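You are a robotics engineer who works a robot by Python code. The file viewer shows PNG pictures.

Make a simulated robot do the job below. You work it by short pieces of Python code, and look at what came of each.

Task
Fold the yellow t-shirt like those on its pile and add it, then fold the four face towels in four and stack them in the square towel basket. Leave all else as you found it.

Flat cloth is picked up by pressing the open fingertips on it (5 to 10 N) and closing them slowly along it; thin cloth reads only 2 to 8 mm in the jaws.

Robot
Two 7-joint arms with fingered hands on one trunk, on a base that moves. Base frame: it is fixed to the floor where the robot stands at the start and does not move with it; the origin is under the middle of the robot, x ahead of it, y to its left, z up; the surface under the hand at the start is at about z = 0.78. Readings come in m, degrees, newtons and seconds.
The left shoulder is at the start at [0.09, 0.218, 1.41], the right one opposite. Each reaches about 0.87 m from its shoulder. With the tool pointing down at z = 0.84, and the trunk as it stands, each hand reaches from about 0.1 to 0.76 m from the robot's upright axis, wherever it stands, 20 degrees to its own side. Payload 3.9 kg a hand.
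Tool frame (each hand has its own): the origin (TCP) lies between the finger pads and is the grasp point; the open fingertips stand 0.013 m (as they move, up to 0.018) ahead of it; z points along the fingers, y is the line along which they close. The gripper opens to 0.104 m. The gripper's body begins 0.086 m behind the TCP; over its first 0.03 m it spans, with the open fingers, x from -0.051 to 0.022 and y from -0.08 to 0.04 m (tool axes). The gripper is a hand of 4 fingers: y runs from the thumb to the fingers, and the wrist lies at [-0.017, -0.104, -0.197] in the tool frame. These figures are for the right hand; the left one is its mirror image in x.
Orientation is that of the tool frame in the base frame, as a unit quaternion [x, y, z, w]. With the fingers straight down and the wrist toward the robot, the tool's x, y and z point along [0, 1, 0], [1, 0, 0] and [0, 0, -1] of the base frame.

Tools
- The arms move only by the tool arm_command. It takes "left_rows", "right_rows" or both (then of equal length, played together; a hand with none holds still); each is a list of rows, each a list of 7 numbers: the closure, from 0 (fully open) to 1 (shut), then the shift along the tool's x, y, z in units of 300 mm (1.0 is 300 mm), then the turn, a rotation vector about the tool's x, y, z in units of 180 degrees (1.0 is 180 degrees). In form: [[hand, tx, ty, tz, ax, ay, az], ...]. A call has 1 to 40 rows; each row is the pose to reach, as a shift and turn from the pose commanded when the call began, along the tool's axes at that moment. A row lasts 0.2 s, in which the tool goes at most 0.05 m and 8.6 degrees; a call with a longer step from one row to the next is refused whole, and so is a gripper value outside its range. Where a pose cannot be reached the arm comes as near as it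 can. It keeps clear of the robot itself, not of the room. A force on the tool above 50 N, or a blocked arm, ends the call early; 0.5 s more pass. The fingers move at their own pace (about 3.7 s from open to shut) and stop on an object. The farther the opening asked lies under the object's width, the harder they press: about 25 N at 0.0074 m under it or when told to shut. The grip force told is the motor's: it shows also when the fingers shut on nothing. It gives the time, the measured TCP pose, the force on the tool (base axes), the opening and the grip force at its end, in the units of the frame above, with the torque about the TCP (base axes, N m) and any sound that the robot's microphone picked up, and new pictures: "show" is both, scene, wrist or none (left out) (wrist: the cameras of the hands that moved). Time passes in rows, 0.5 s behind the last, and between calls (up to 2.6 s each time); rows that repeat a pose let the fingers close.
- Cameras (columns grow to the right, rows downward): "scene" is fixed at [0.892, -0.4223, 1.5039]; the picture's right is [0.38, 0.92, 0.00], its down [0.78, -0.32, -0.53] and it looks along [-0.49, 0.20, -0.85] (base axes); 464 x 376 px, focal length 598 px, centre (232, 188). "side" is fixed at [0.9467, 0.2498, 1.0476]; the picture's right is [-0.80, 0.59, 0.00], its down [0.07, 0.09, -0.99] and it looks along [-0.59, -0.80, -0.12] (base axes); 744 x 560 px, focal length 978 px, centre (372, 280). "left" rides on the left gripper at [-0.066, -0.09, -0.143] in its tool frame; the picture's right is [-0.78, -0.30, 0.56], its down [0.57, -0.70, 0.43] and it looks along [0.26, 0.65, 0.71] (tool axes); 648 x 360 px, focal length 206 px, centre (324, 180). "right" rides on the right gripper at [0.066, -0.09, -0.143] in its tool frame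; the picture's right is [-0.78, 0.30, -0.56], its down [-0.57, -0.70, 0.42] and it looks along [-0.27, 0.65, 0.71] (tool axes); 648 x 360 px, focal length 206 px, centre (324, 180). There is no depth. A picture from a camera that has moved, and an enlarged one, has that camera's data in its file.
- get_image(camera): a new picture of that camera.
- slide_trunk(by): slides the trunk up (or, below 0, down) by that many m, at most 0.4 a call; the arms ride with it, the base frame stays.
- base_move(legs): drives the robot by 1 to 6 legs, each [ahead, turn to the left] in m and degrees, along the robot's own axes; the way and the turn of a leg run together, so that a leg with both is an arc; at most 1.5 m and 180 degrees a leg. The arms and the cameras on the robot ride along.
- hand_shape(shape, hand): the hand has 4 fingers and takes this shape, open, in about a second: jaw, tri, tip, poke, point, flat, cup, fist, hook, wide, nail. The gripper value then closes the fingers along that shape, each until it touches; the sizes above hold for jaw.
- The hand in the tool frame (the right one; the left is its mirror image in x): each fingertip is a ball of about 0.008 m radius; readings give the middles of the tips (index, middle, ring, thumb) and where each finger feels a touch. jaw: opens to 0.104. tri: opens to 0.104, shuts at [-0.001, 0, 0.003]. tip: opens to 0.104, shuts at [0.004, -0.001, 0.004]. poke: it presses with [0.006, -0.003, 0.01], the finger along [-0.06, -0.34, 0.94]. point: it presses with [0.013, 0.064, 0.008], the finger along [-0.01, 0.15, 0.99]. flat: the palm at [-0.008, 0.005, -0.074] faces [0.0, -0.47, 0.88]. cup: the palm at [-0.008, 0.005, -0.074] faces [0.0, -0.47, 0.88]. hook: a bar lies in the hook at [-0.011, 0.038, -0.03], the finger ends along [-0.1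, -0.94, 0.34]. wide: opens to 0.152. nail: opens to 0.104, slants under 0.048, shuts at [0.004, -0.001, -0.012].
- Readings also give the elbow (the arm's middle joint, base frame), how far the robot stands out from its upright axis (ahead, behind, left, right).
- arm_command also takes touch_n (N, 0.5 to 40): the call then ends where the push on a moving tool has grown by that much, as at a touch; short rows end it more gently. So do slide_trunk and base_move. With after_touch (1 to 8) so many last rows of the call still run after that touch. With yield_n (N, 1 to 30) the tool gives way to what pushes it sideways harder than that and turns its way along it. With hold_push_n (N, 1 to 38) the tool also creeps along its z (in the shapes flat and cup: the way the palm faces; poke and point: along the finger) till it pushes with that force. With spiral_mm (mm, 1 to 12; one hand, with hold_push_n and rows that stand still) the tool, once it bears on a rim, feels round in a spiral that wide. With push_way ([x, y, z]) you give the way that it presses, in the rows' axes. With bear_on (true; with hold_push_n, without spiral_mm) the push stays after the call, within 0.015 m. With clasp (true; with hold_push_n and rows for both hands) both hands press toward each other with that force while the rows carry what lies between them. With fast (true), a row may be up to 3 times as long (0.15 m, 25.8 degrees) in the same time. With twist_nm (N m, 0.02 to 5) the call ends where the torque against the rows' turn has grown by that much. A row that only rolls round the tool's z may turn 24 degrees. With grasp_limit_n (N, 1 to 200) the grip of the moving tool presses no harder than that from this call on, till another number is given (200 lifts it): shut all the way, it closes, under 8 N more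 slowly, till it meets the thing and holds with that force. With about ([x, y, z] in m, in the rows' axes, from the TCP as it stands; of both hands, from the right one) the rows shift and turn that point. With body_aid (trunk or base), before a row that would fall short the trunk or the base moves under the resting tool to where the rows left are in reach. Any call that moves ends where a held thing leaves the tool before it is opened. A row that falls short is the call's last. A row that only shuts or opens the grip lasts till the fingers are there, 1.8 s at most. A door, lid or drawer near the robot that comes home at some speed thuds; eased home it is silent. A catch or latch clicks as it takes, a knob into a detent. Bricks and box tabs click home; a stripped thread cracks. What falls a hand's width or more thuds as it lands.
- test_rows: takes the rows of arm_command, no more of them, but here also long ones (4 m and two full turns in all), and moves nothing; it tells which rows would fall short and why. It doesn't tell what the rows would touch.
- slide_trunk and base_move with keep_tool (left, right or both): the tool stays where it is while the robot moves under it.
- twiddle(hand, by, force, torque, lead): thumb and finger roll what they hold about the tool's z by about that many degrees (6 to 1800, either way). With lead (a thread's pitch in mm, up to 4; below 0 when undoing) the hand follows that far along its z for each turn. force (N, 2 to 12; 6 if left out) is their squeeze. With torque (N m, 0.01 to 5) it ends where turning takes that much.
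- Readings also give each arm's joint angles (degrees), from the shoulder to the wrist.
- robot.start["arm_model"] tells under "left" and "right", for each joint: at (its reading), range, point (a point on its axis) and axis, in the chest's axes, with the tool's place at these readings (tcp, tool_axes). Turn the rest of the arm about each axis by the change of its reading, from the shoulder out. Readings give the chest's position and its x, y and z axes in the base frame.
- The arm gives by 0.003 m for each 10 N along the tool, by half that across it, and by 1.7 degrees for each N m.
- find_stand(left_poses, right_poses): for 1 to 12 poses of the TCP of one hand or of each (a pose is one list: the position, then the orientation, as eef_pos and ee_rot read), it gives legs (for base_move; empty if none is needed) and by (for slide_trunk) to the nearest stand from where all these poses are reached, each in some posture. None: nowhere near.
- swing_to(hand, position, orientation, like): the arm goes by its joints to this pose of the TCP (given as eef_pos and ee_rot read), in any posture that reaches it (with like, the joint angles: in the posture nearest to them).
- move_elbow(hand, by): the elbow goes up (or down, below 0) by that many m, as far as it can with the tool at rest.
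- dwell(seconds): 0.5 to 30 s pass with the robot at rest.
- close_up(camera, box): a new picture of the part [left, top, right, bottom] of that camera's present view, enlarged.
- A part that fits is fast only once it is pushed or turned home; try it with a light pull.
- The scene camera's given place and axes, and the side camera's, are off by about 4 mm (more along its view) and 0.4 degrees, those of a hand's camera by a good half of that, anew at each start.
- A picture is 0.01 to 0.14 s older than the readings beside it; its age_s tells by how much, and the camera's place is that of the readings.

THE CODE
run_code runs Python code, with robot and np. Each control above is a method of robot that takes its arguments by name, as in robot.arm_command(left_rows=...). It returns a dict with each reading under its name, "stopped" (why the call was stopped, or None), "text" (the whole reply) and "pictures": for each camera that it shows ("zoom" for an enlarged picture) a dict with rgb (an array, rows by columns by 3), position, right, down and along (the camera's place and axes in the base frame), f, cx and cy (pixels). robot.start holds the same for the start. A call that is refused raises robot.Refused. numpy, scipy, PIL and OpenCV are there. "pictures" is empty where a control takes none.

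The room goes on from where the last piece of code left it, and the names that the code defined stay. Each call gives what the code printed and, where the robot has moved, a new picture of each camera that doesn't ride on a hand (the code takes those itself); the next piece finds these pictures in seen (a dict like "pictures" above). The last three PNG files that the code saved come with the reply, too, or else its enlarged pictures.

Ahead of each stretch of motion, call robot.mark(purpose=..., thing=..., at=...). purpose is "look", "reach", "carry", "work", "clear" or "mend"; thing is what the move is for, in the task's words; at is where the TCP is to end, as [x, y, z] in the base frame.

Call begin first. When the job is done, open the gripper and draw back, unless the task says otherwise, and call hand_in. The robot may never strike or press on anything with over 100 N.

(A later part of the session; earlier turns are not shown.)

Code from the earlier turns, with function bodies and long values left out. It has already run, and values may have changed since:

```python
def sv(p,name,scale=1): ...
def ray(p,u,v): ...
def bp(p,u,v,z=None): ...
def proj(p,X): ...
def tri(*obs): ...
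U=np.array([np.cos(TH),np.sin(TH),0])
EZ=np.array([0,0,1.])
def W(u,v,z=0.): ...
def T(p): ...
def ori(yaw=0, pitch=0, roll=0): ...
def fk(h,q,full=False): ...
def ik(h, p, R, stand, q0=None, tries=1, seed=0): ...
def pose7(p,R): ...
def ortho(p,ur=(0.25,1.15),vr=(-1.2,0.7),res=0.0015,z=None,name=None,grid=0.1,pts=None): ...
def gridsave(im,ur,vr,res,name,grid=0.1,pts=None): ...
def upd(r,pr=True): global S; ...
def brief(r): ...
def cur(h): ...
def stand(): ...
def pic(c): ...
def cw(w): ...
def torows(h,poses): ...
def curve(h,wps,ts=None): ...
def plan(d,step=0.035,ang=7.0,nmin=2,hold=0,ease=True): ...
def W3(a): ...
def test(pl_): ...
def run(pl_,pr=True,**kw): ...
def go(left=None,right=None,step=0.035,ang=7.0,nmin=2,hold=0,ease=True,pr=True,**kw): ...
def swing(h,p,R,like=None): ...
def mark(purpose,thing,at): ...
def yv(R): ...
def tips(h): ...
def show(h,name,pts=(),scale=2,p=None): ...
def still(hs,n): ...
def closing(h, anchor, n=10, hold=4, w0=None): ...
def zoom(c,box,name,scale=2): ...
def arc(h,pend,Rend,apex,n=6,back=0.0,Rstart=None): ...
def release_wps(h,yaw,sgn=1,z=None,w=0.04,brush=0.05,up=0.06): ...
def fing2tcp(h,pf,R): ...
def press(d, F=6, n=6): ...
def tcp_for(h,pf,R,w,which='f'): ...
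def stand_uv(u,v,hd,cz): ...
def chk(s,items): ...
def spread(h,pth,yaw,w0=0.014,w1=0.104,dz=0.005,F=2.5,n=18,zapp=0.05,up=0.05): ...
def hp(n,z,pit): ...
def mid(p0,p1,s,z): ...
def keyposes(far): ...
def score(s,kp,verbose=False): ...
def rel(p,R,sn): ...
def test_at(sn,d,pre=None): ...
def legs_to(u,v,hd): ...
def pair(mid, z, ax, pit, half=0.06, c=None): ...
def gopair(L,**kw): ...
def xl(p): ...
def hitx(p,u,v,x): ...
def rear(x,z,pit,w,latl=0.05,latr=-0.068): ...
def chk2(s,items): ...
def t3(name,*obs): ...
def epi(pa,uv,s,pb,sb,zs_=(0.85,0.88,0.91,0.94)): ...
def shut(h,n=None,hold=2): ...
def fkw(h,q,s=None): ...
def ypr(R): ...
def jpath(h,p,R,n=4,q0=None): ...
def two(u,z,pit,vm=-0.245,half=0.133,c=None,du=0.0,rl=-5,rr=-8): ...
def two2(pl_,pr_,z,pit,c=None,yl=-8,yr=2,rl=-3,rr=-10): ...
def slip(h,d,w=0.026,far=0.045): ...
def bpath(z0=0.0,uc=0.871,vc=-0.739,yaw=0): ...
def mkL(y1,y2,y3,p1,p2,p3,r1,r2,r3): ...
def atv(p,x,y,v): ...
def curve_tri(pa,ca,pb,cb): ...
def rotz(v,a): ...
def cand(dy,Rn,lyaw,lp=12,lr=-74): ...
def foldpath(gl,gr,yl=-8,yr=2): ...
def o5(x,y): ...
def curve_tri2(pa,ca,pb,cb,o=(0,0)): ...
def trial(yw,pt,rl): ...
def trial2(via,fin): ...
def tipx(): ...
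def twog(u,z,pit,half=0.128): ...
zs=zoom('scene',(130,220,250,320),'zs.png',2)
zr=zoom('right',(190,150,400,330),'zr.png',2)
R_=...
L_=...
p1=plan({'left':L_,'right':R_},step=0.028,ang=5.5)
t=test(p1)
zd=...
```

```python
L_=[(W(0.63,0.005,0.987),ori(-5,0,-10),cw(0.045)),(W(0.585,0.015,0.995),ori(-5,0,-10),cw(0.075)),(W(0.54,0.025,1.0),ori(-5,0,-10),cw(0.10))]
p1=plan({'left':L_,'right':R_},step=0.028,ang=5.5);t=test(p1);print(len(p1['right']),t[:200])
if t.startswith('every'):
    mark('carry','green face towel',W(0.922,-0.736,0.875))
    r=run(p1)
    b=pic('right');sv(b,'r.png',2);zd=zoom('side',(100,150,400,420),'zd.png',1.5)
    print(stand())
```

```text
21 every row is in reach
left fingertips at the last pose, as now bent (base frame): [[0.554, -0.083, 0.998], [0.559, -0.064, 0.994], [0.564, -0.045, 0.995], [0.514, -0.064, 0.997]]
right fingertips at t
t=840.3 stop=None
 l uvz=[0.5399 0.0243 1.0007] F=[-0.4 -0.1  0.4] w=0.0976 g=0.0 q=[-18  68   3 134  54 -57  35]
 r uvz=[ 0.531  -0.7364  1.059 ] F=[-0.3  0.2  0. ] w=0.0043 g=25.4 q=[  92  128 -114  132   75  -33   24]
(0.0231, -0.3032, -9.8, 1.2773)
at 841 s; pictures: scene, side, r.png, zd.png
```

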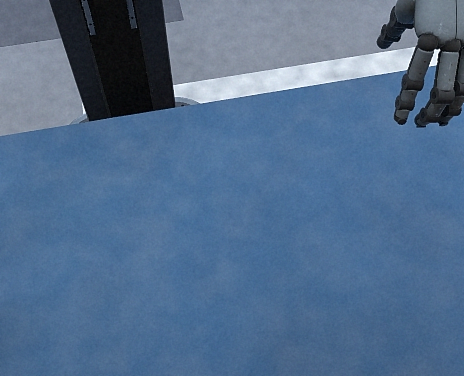

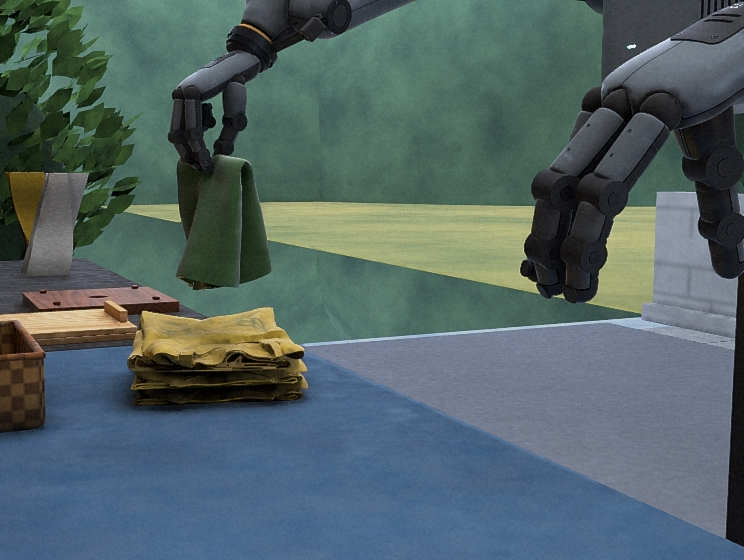

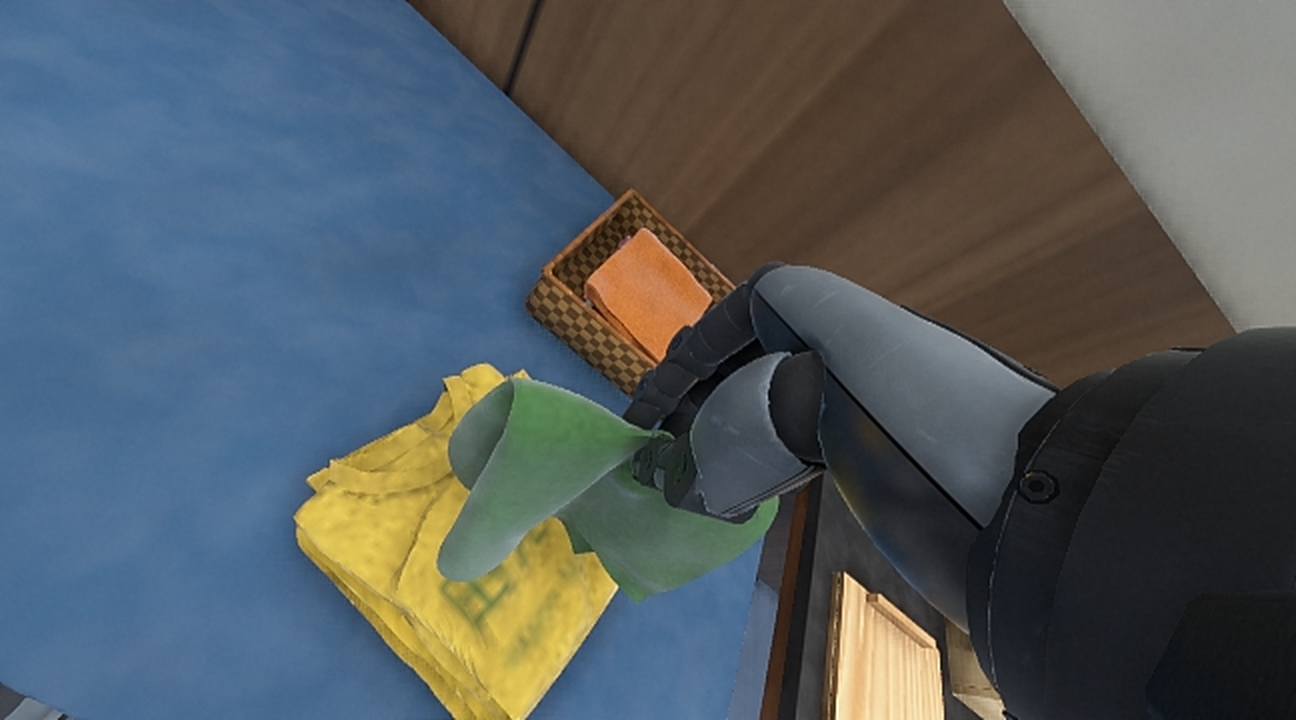

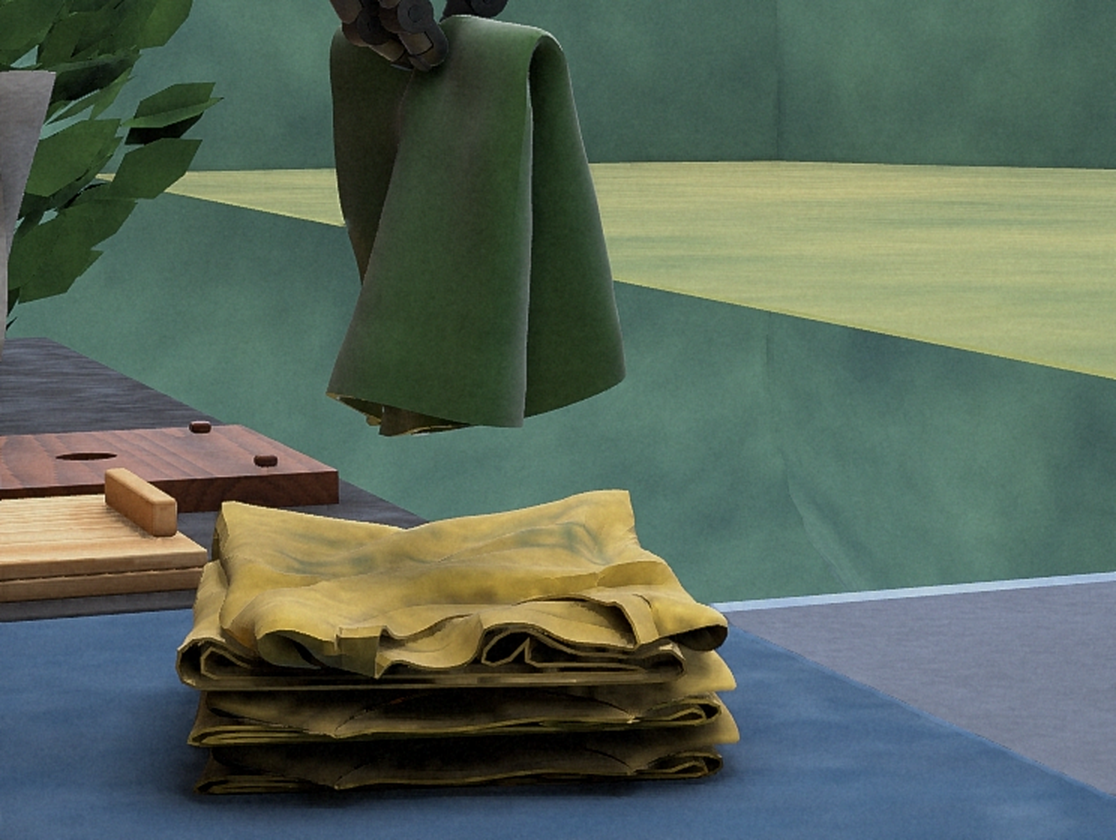

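```python
mark('carry','green face towel',W(0.688,-0.736,1.03))
r=robot.base_move(legs=[[0.156,0]]);upd(r)
r=robot.slide_trunk(by=-0.03);upd(r)
print(stand())
b=pic('right');sv(b,'r.png',2);zd=zoom('side',(0,150,280,440),'zd.png',1.5);zr=zoom('right',(190,120,420,330),'zr.png',2)
```

```text
t=842.0 stop=None
 l uvz=[0.6964 0.025  0.998 ] F=[ 0.2  0.3 -0.1] w=0.0976 g=0.1 q=[-18  68   3 134  54 -57  35]
 r uvz=[ 0.6871 -0.7356  1.0573] F=[ 0.   0.  -0.1] w=0.0040 g=25.0 q=[  93  128 -114  132   76  -33   24]
t=843.1 stop=None
 l uvz=[0.692  0.0246 0.9701] F=[-0.7  0.1  0.2] w=0.0976 g=0.1 q=[-18  68   3 134  54 -57  35]
 r uvz=[ 0.6818 -0.7359  1.0301] F=[-0.2 -0.4 -0.4] w=0.0040 g=24.6 q=[  93  128 -114  132   76  -33   24]
(0.1729, -0.3283, -9.8, 1.2475)
at 844 s; pictures: scene, side, r.png, zd.png, zr.png
```

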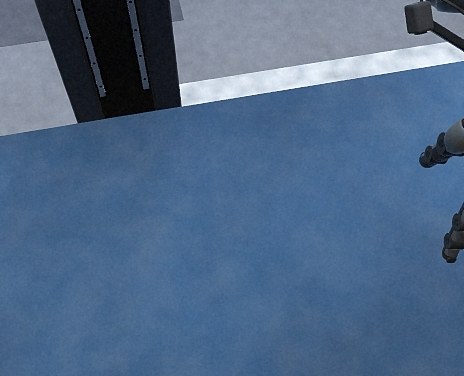

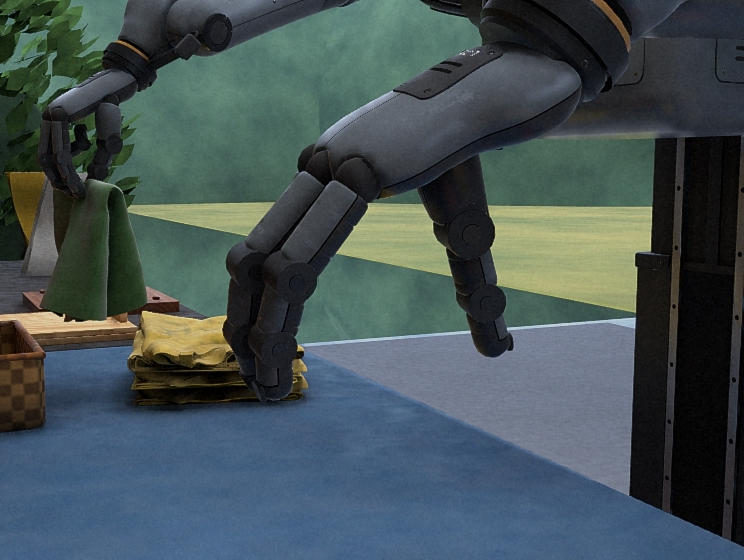

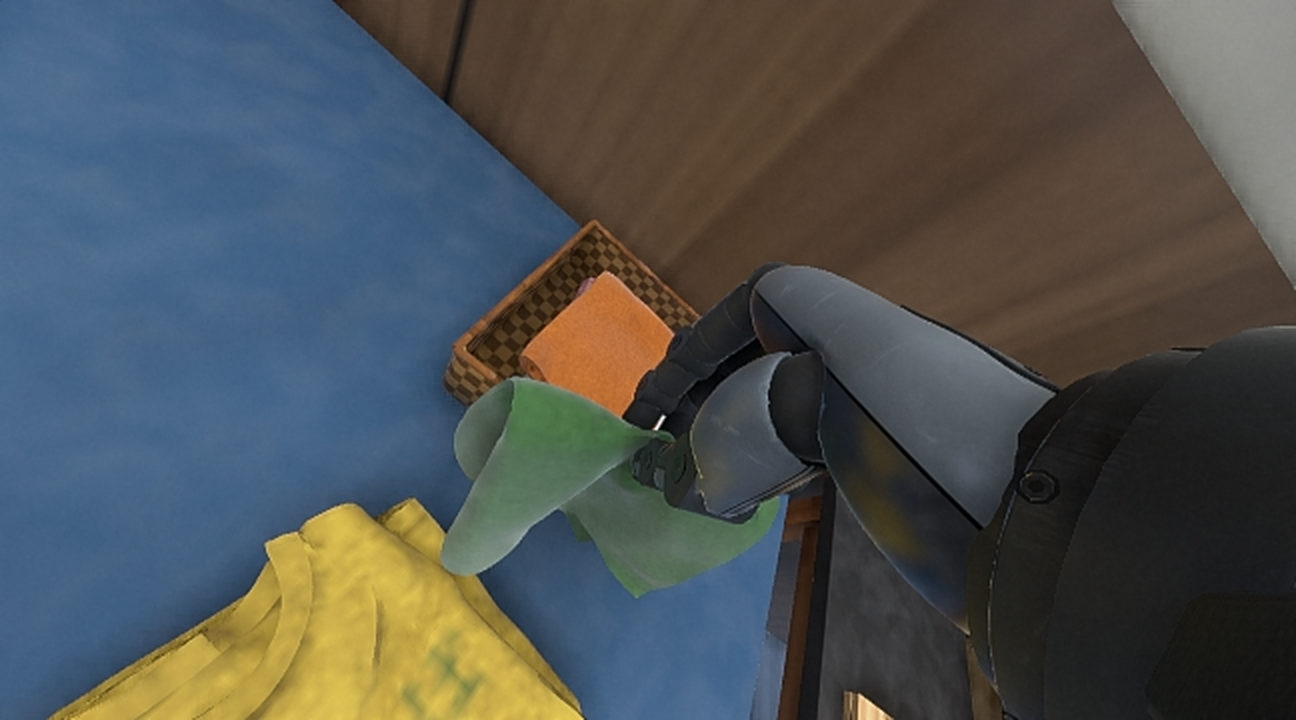

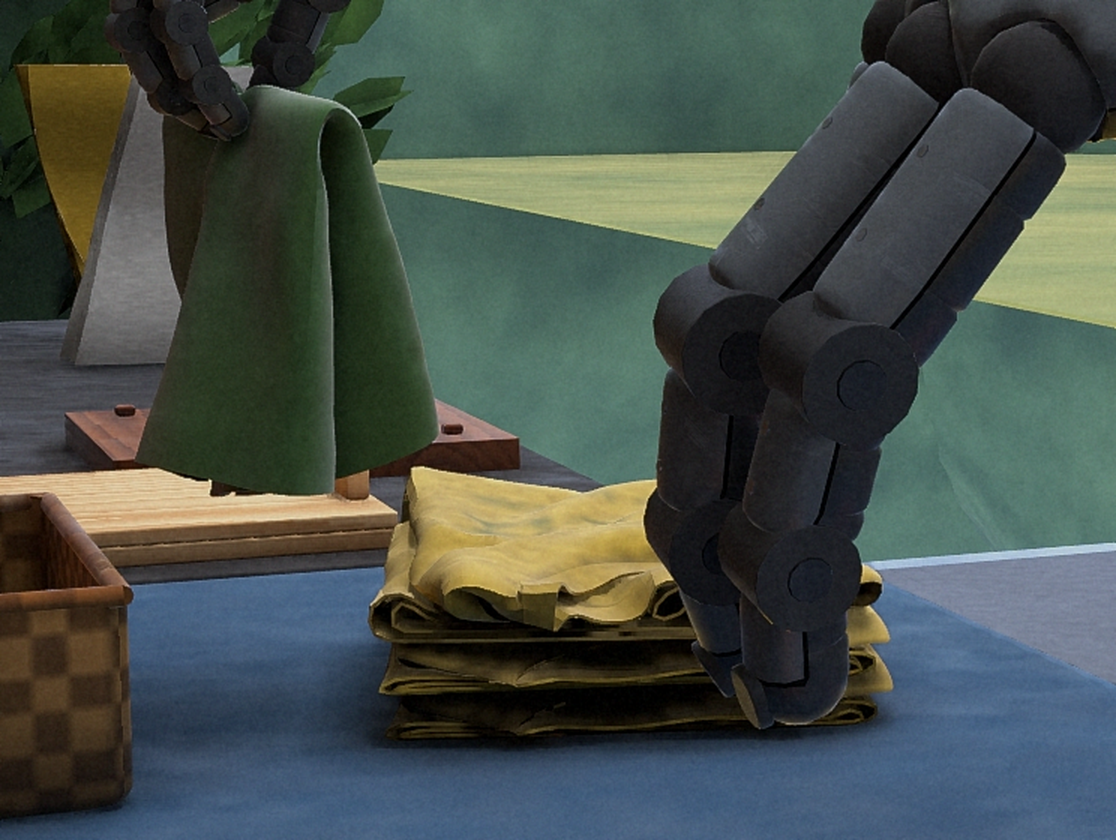

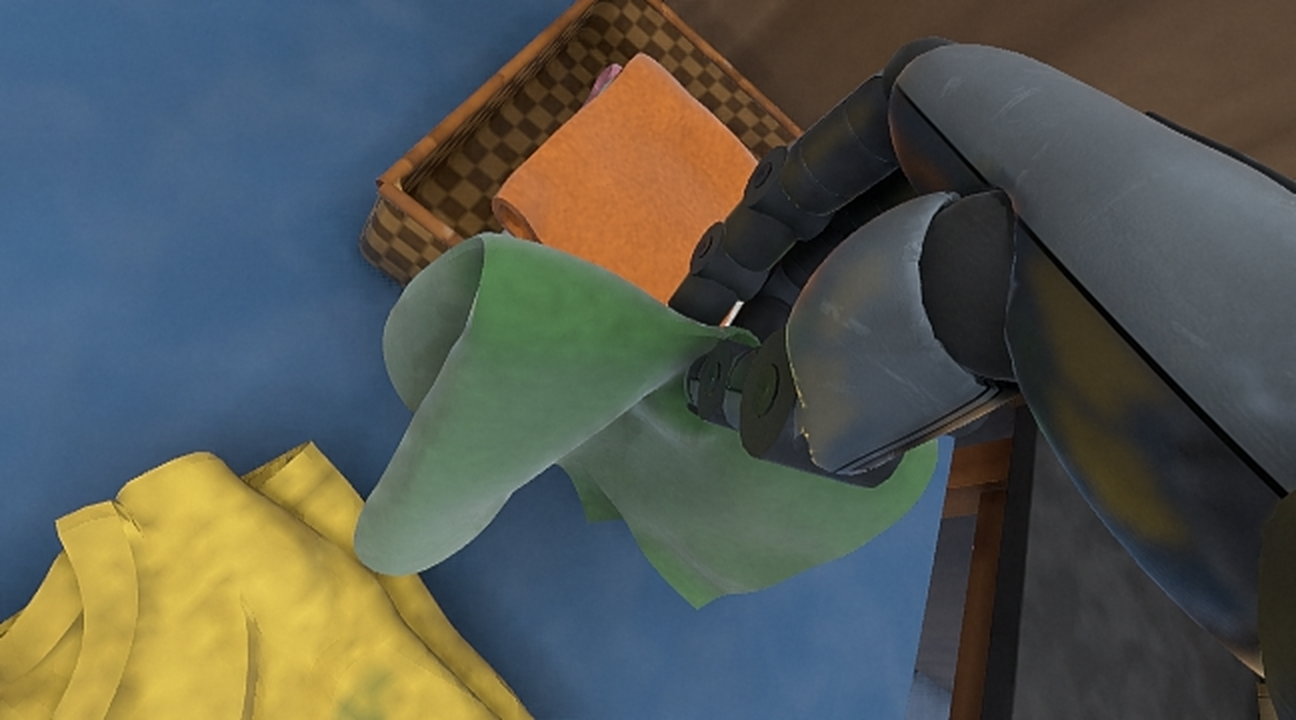

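```python
N_=t3('ridge near',(zr,485,236,2),(zd,338,108,1.5))
F_=t3('ridge far',(zr,936,445,2),(zd,170,118,1.5))
t3('thumb-side bottom bulge',(zr,362,555,2),(zd,436,438,1.5))
t3('finger-side bottom bulge',(zr,385,345,2),(zd,322,492,1.5))
d=T(N_)-T(F_);print('heading',np.degrees(np.arctan2(d[1],d[0])),np.linalg.norm(d),(T(N_)+T(F_))/2)
ortho(b,ur=(0.55,1.02),vr=(-0.95,-0.55),res=0.0006,z=0.85,name='or.png',grid=0.02);
ortho(b,ur=(0.55,0.85),vr=(-0.88,-0.60),res=0.0005,z=1.03,name='or2.png',grid=0.02);
```

```text
ridge near [ 0.666 -0.675  1.025] 10.0
ridge far [ 0.705 -0.819  1.021] 8.3
thumb-side bottom bulge [ 0.623 -0.711  0.891] 7.2
finger-side bottom bulge [ 0.681 -0.671  0.881] 16.0
heading 105.19173632737481 0.14914224693052766 [ 0.6850402  -0.74698445  1.02299065]
at 844 s; pictures: or.png, or2.png
```

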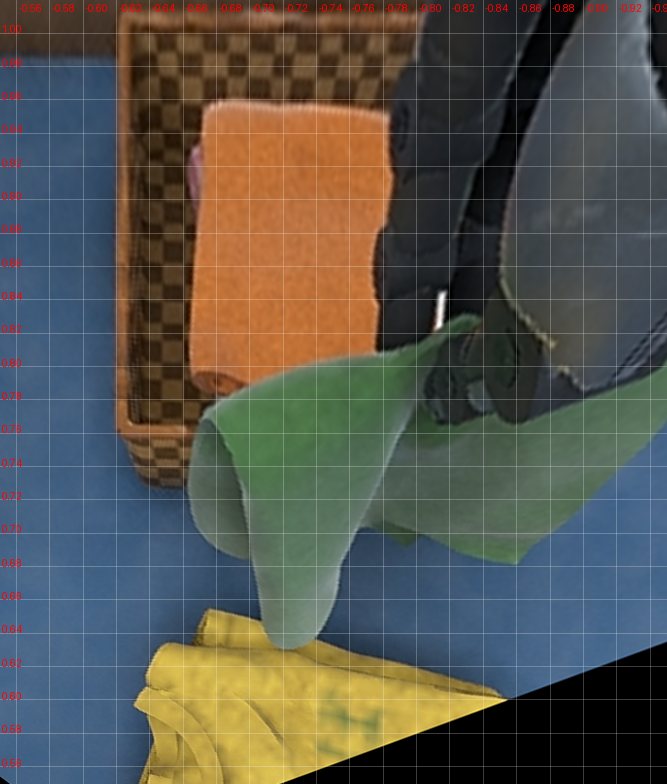

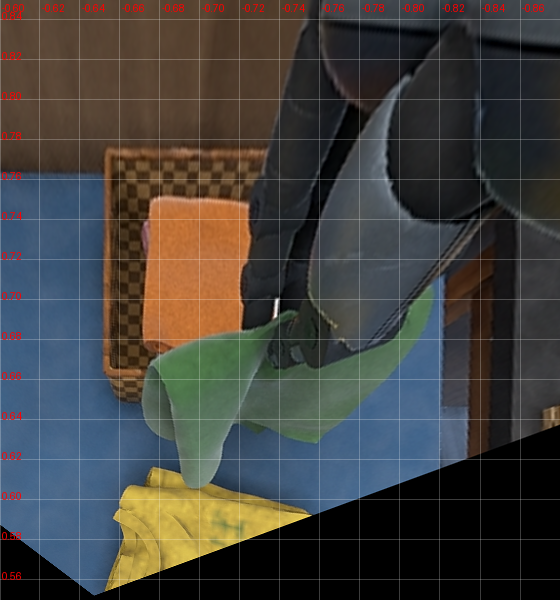

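```python
vv=-0.733
wp=[(0.70,1.005,-4,0),(0.715,0.988,-9,0),(0.752,0.982,-10,-1),(0.797,0.972,-10,-3),(0.848,0.935,-10,-5),(0.888,0.898,-10,-7),(0.920,0.877,-10,-8)]
R_=[(W(u,vv,z),ori(y,p,0),None) for u,z,y,p in wp]
p1=plan({'right':R_},step=0.016);t=test(p1);print(len(p1['right']),t[:200])
if t.startswith('every'):
    mark('carry','green face towel',R_[-1][0])
    r=run(p1)
    b=pic('right');sv(b,'r.png',2);zr=zoom('right',(170,80,440,330),'zr.png',2)
    ortho(b,ur=(0.70,1.02),vr=(-0.90,-0.58),res=0.0005,z=0.862,name='or.png',grid=0.02);
```

```text
20 every row is in reach
right fingertips at the last pose, as now bent (base frame): [[0.789, -0.877, 0.872], [0.785, -0.895, 0.872], [0.772, -0.911, 0.941], [0.77, -0.884, 0.876]]
t=849.6 stop=None
 l uvz=[0.6913 0.0249 0.9702] F=[-0.5  0.   0.2] w=0.0976 g=0.0 q=[-18  68   3 134  54 -57  35]
 r uvz=[ 0.9191 -0.7329  0.8773] F=[-0.9  0.2  0.8] w=0.0029 g=24.7 q=[  78   61 -114   65   95  -27   36]
at 850 s; pictures: scene, side, r.png, zr.png, or.png
```

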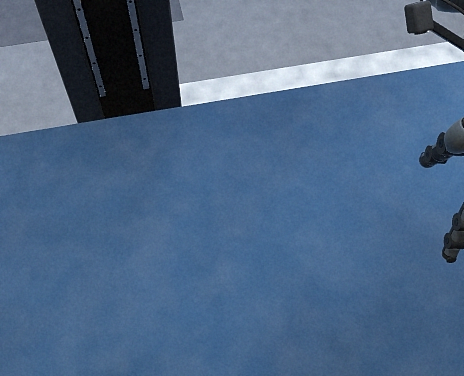

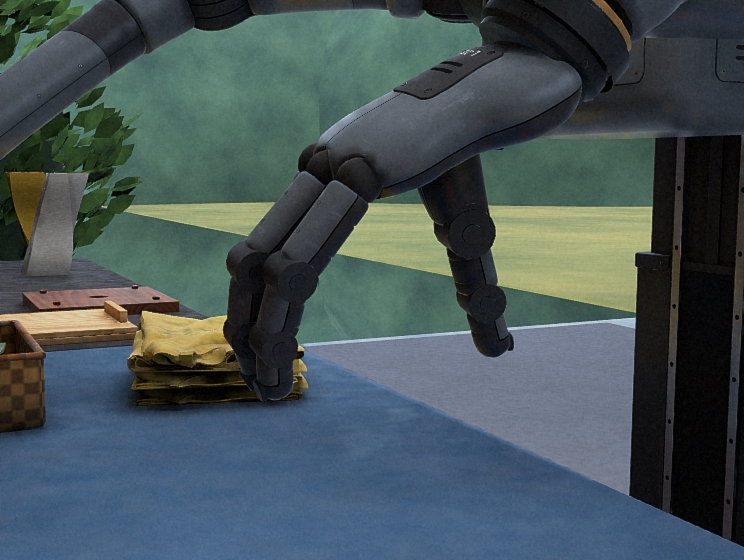

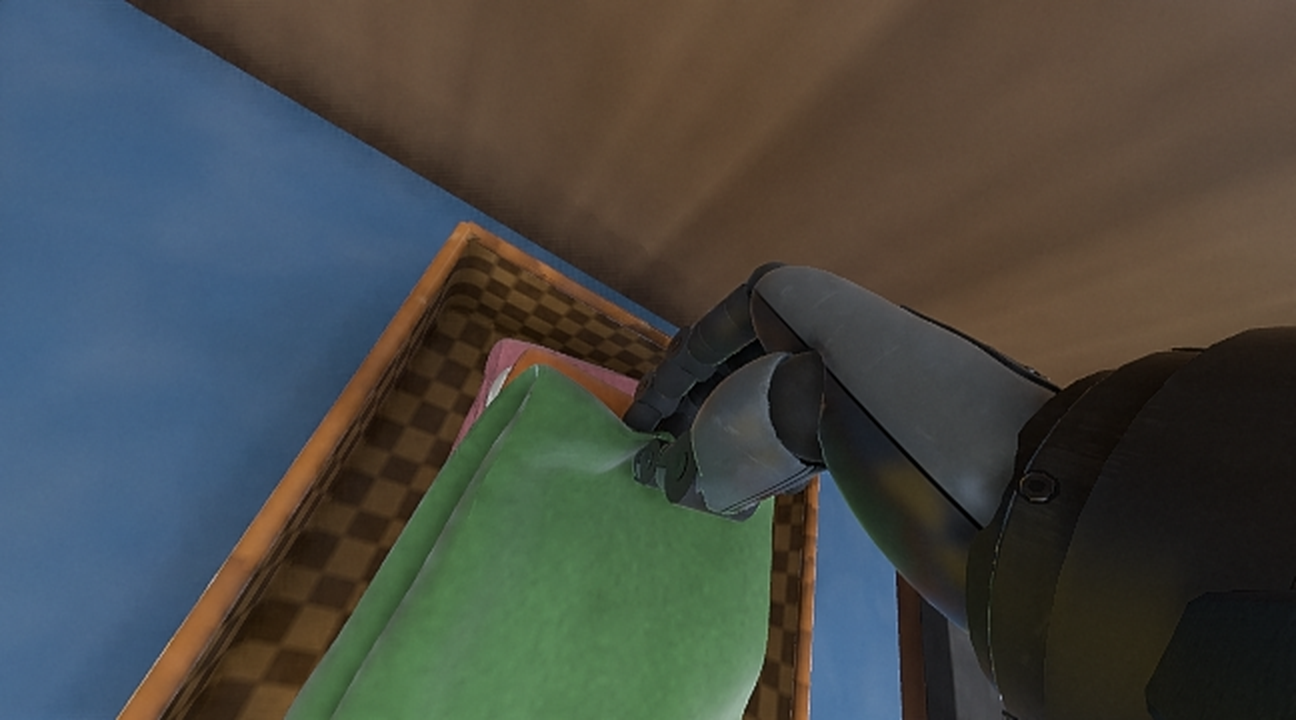

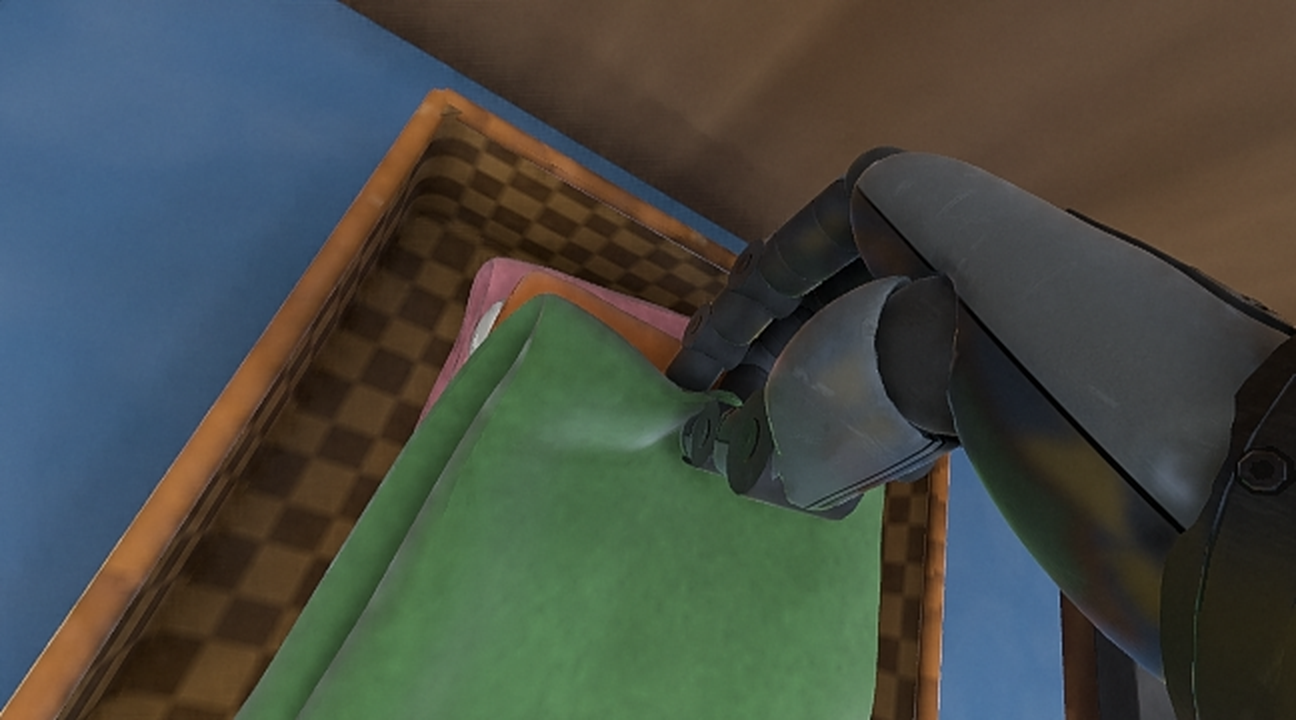

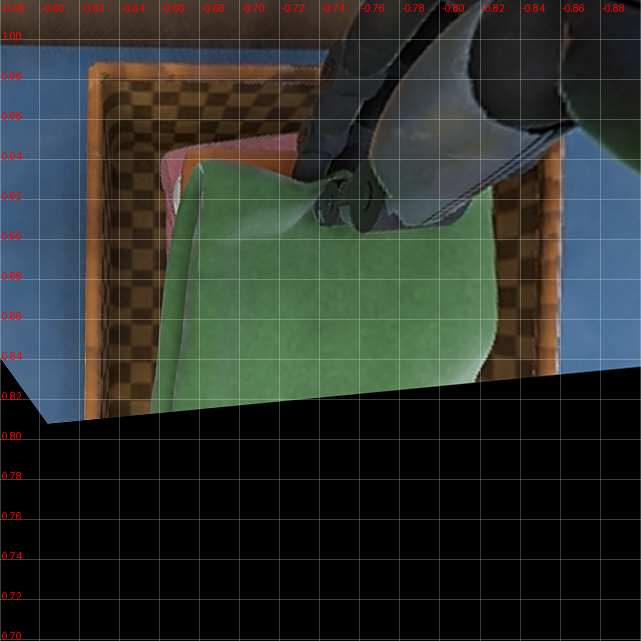

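```python
zd=zoom('side',(0,290,110,380),'zd.png',1.5)
a=pic('left');sv(a,'l.png',2)
uv,w_=proj(a,np.array([W(0.8,-0.74,0.86)]));print(uv)
```

```text
[[ 813.00874148 -125.14267657]]
at 850 s; pictures: zd.png, l.png
```

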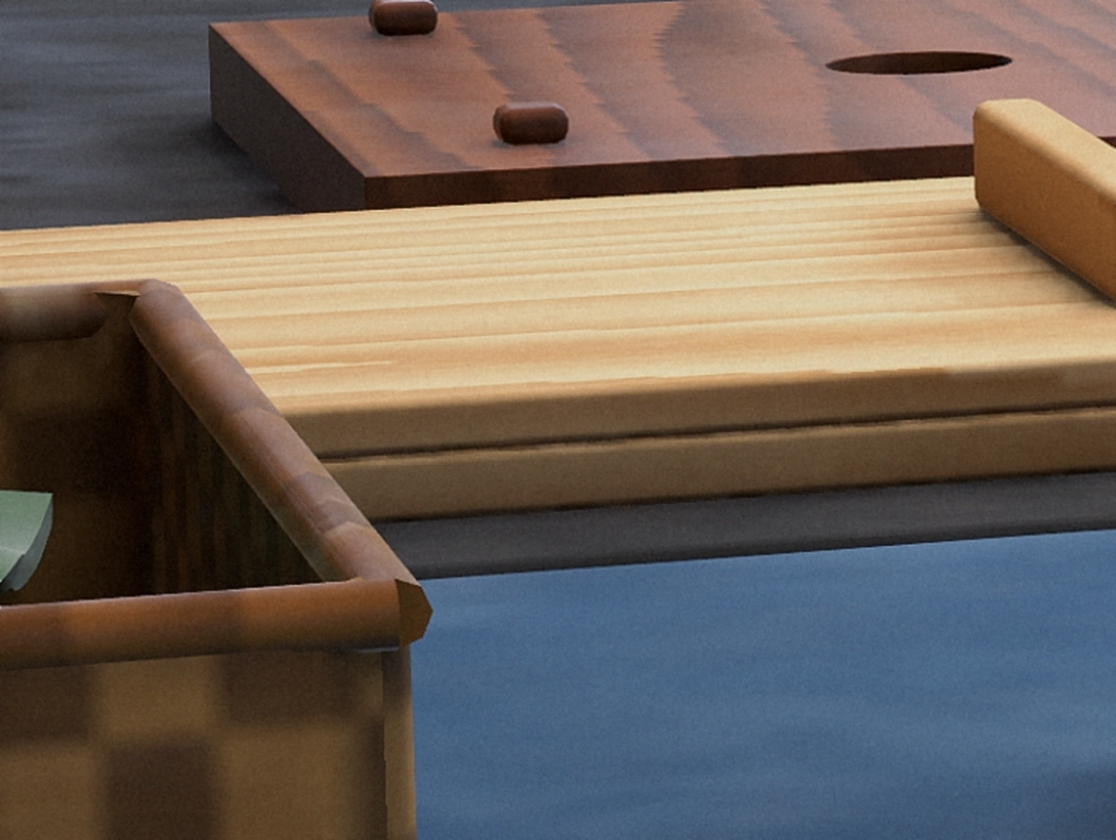

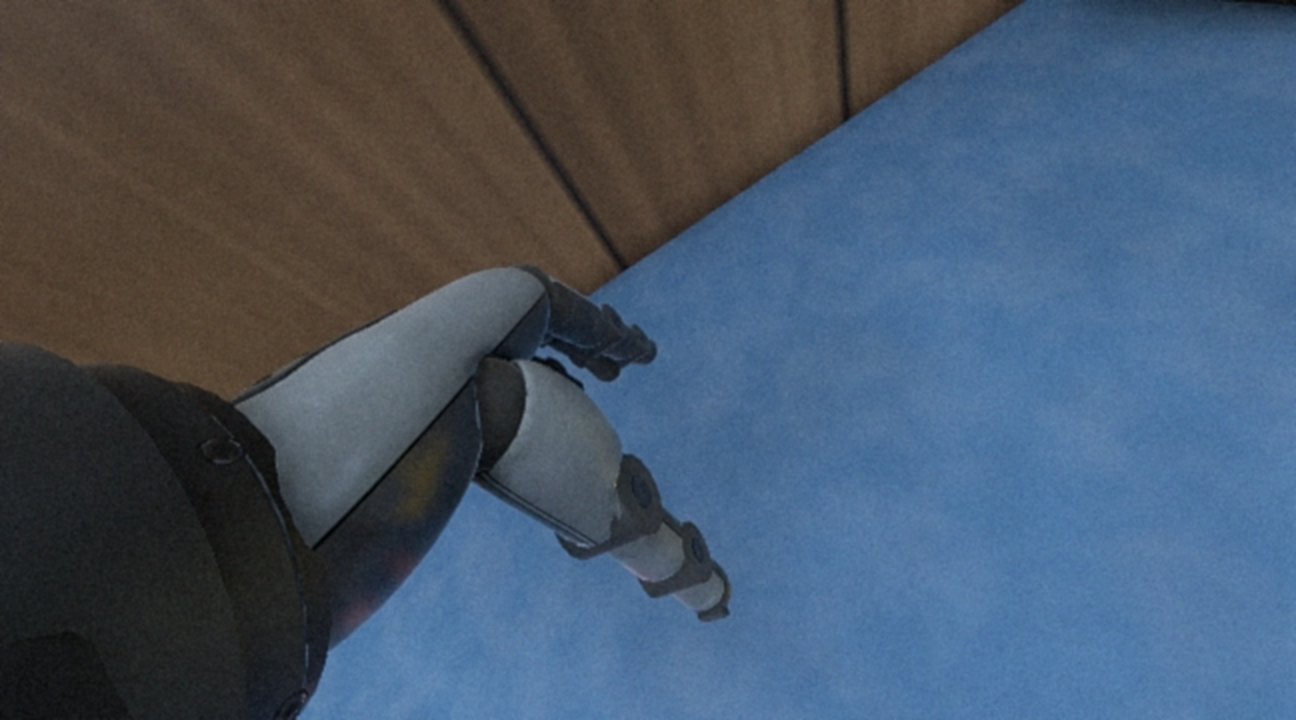

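```python
pR,RR=cur('right');y=RR.apply([0,1,0])
q1=pR-0.010*y+0.002*EZ
pa=plan({'right':[(q1,RR,cw(0.036))]},nmin=7)
R_=[(q1+0.05*EZ+0.003*U,RR,None),(W(0.86,-0.80,1.01),ori(5,-12,0),cw(0.06))]
mark('clear','green face towel',R_[-1][0])
r=run(pa)
p1=plan({'right':R_},step=0.022);t=test(p1);print(t[:100])
if t.startswith('every'):
    r=run(p1)
    b=pic('right');sv(b,'r.png',2)
    uv,_=proj(b,np.array([W(u,v,0.865) for u in (0.74,0.99) for v in (-0.62,-0.865)]));print(uv)
    x0,y0=np.maximum(uv.min(0)-5,0);x1,y1=np.minimum(uv.max(0)+5,(648,360))
    zr=zoom('right',(x0,y0,x1,y1),'zr.png',2)
    ortho(zr,ur=(0.70,1.02),vr=(-0.90,-0.58),res=0.0004,z=0.866,name='or.png',grid=0.02);
```

```text
t=851.5 stop=None
 l uvz=[0.6917 0.0248 0.9701] F=[-0.5  0.1  0.3] w=0.0976 g=0.1 q=[-18  68   3 134  54 -57  35]
 r uvz=[ 0.9101 -0.7311  0.8798] F=[0.  0.  0.3] w=0.0353 g=0.1 q=[  80   64 -116   70   92  -26   40]
every row is in reach
right fingertips at the last pose, as now bent (base frame): [[0.734, -0.931, 
t=853.6 stop=None
 l uvz=[0.6915 0.0247 0.9702] F=[-0.5  0.1  0.2] w=0.0976 g=0.0 q=[-18  68   3 134  54 -57  35]
 r uvz=[ 0.8599 -0.8007  1.0099] F=[ 0.  -0.3  0.2] w=0.0590 g=0.0 q=[  86   82 -103   73  112  -47   -3]
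[[ 52.61674218 227.36533198]
 [257.49786149 345.47163745]
 [233.50298875  95.36057488]
 [344.09894539 192.55238631]]
at 854 s; pictures: scene, side, r.png, zr.png, or.png
```

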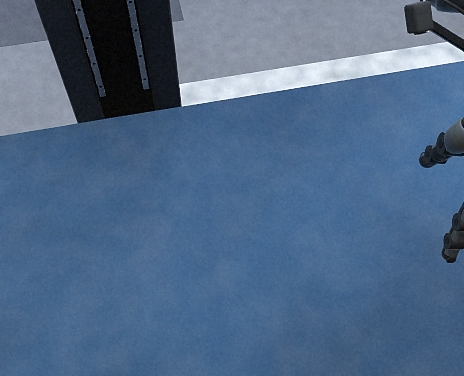

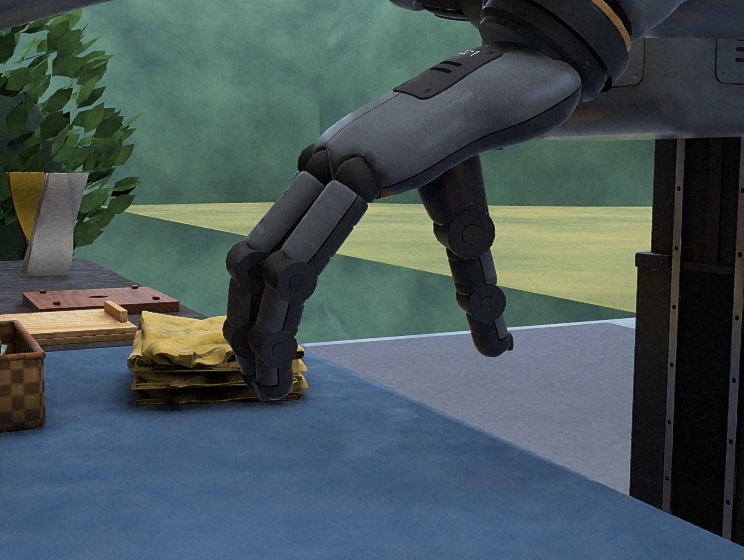

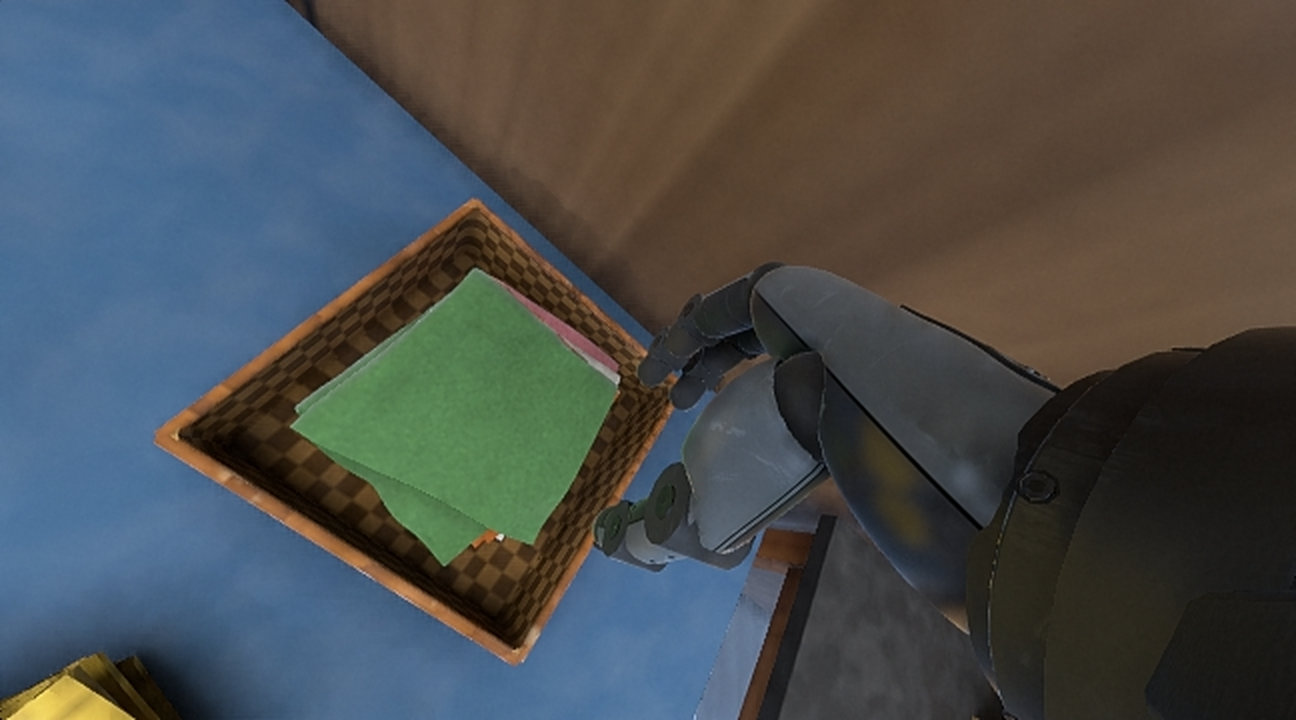

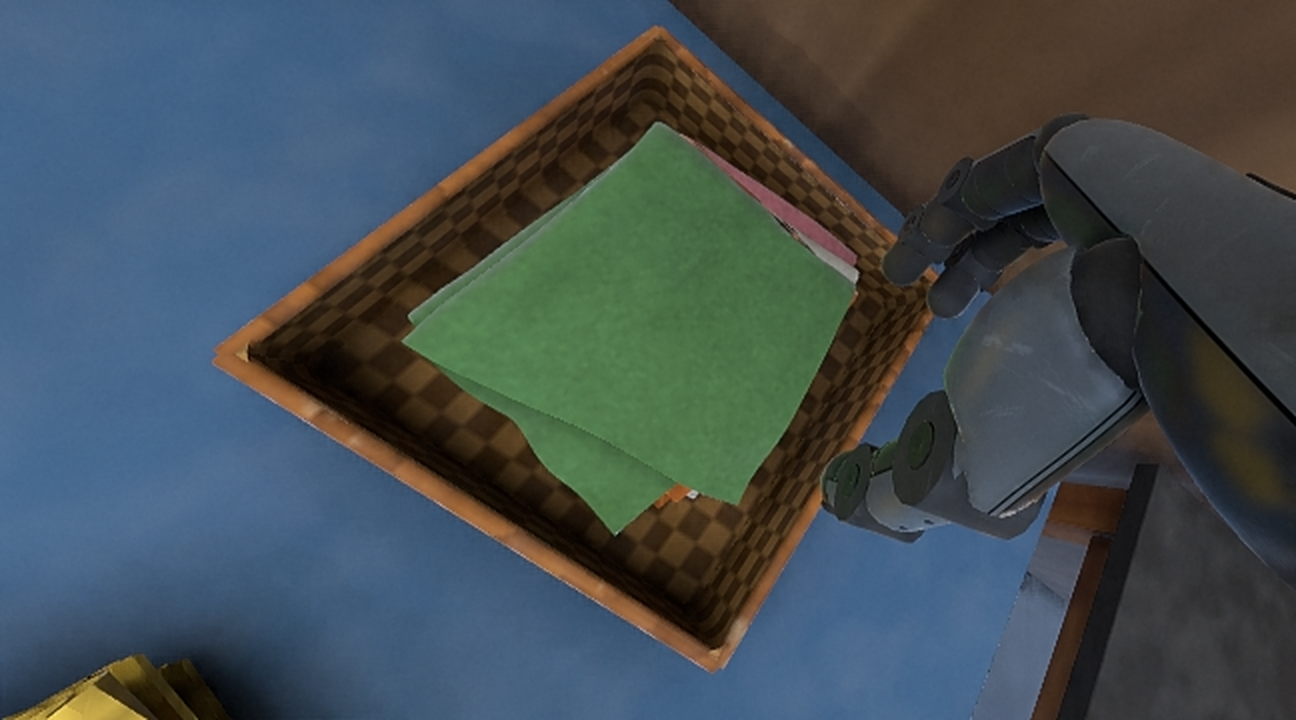

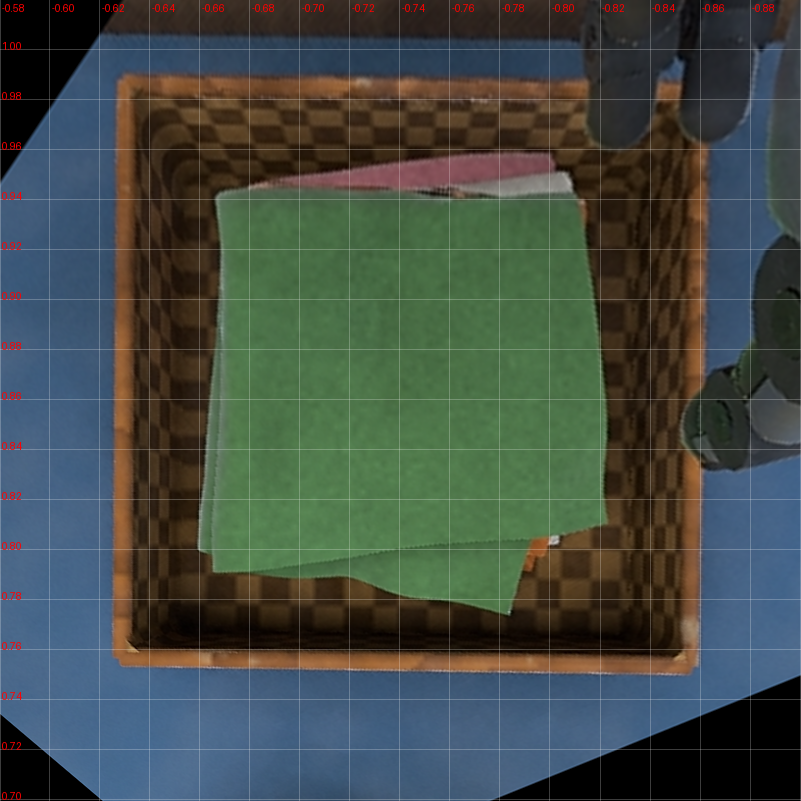

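```python
z1=zoom('right',(170,215,290,295),'z1.png',2)
z2=zoom('right',(225,160,330,285),'z2.png',2)
zd=zoom('side',(0,300,80,370),'zd.png',1.2)
print(T(np.array(z1['position'])))
```

```text
[ 0.7956137 -0.739579   1.1694   ]
at 854 s; pictures: z1.png, z2.png, zd.png
```

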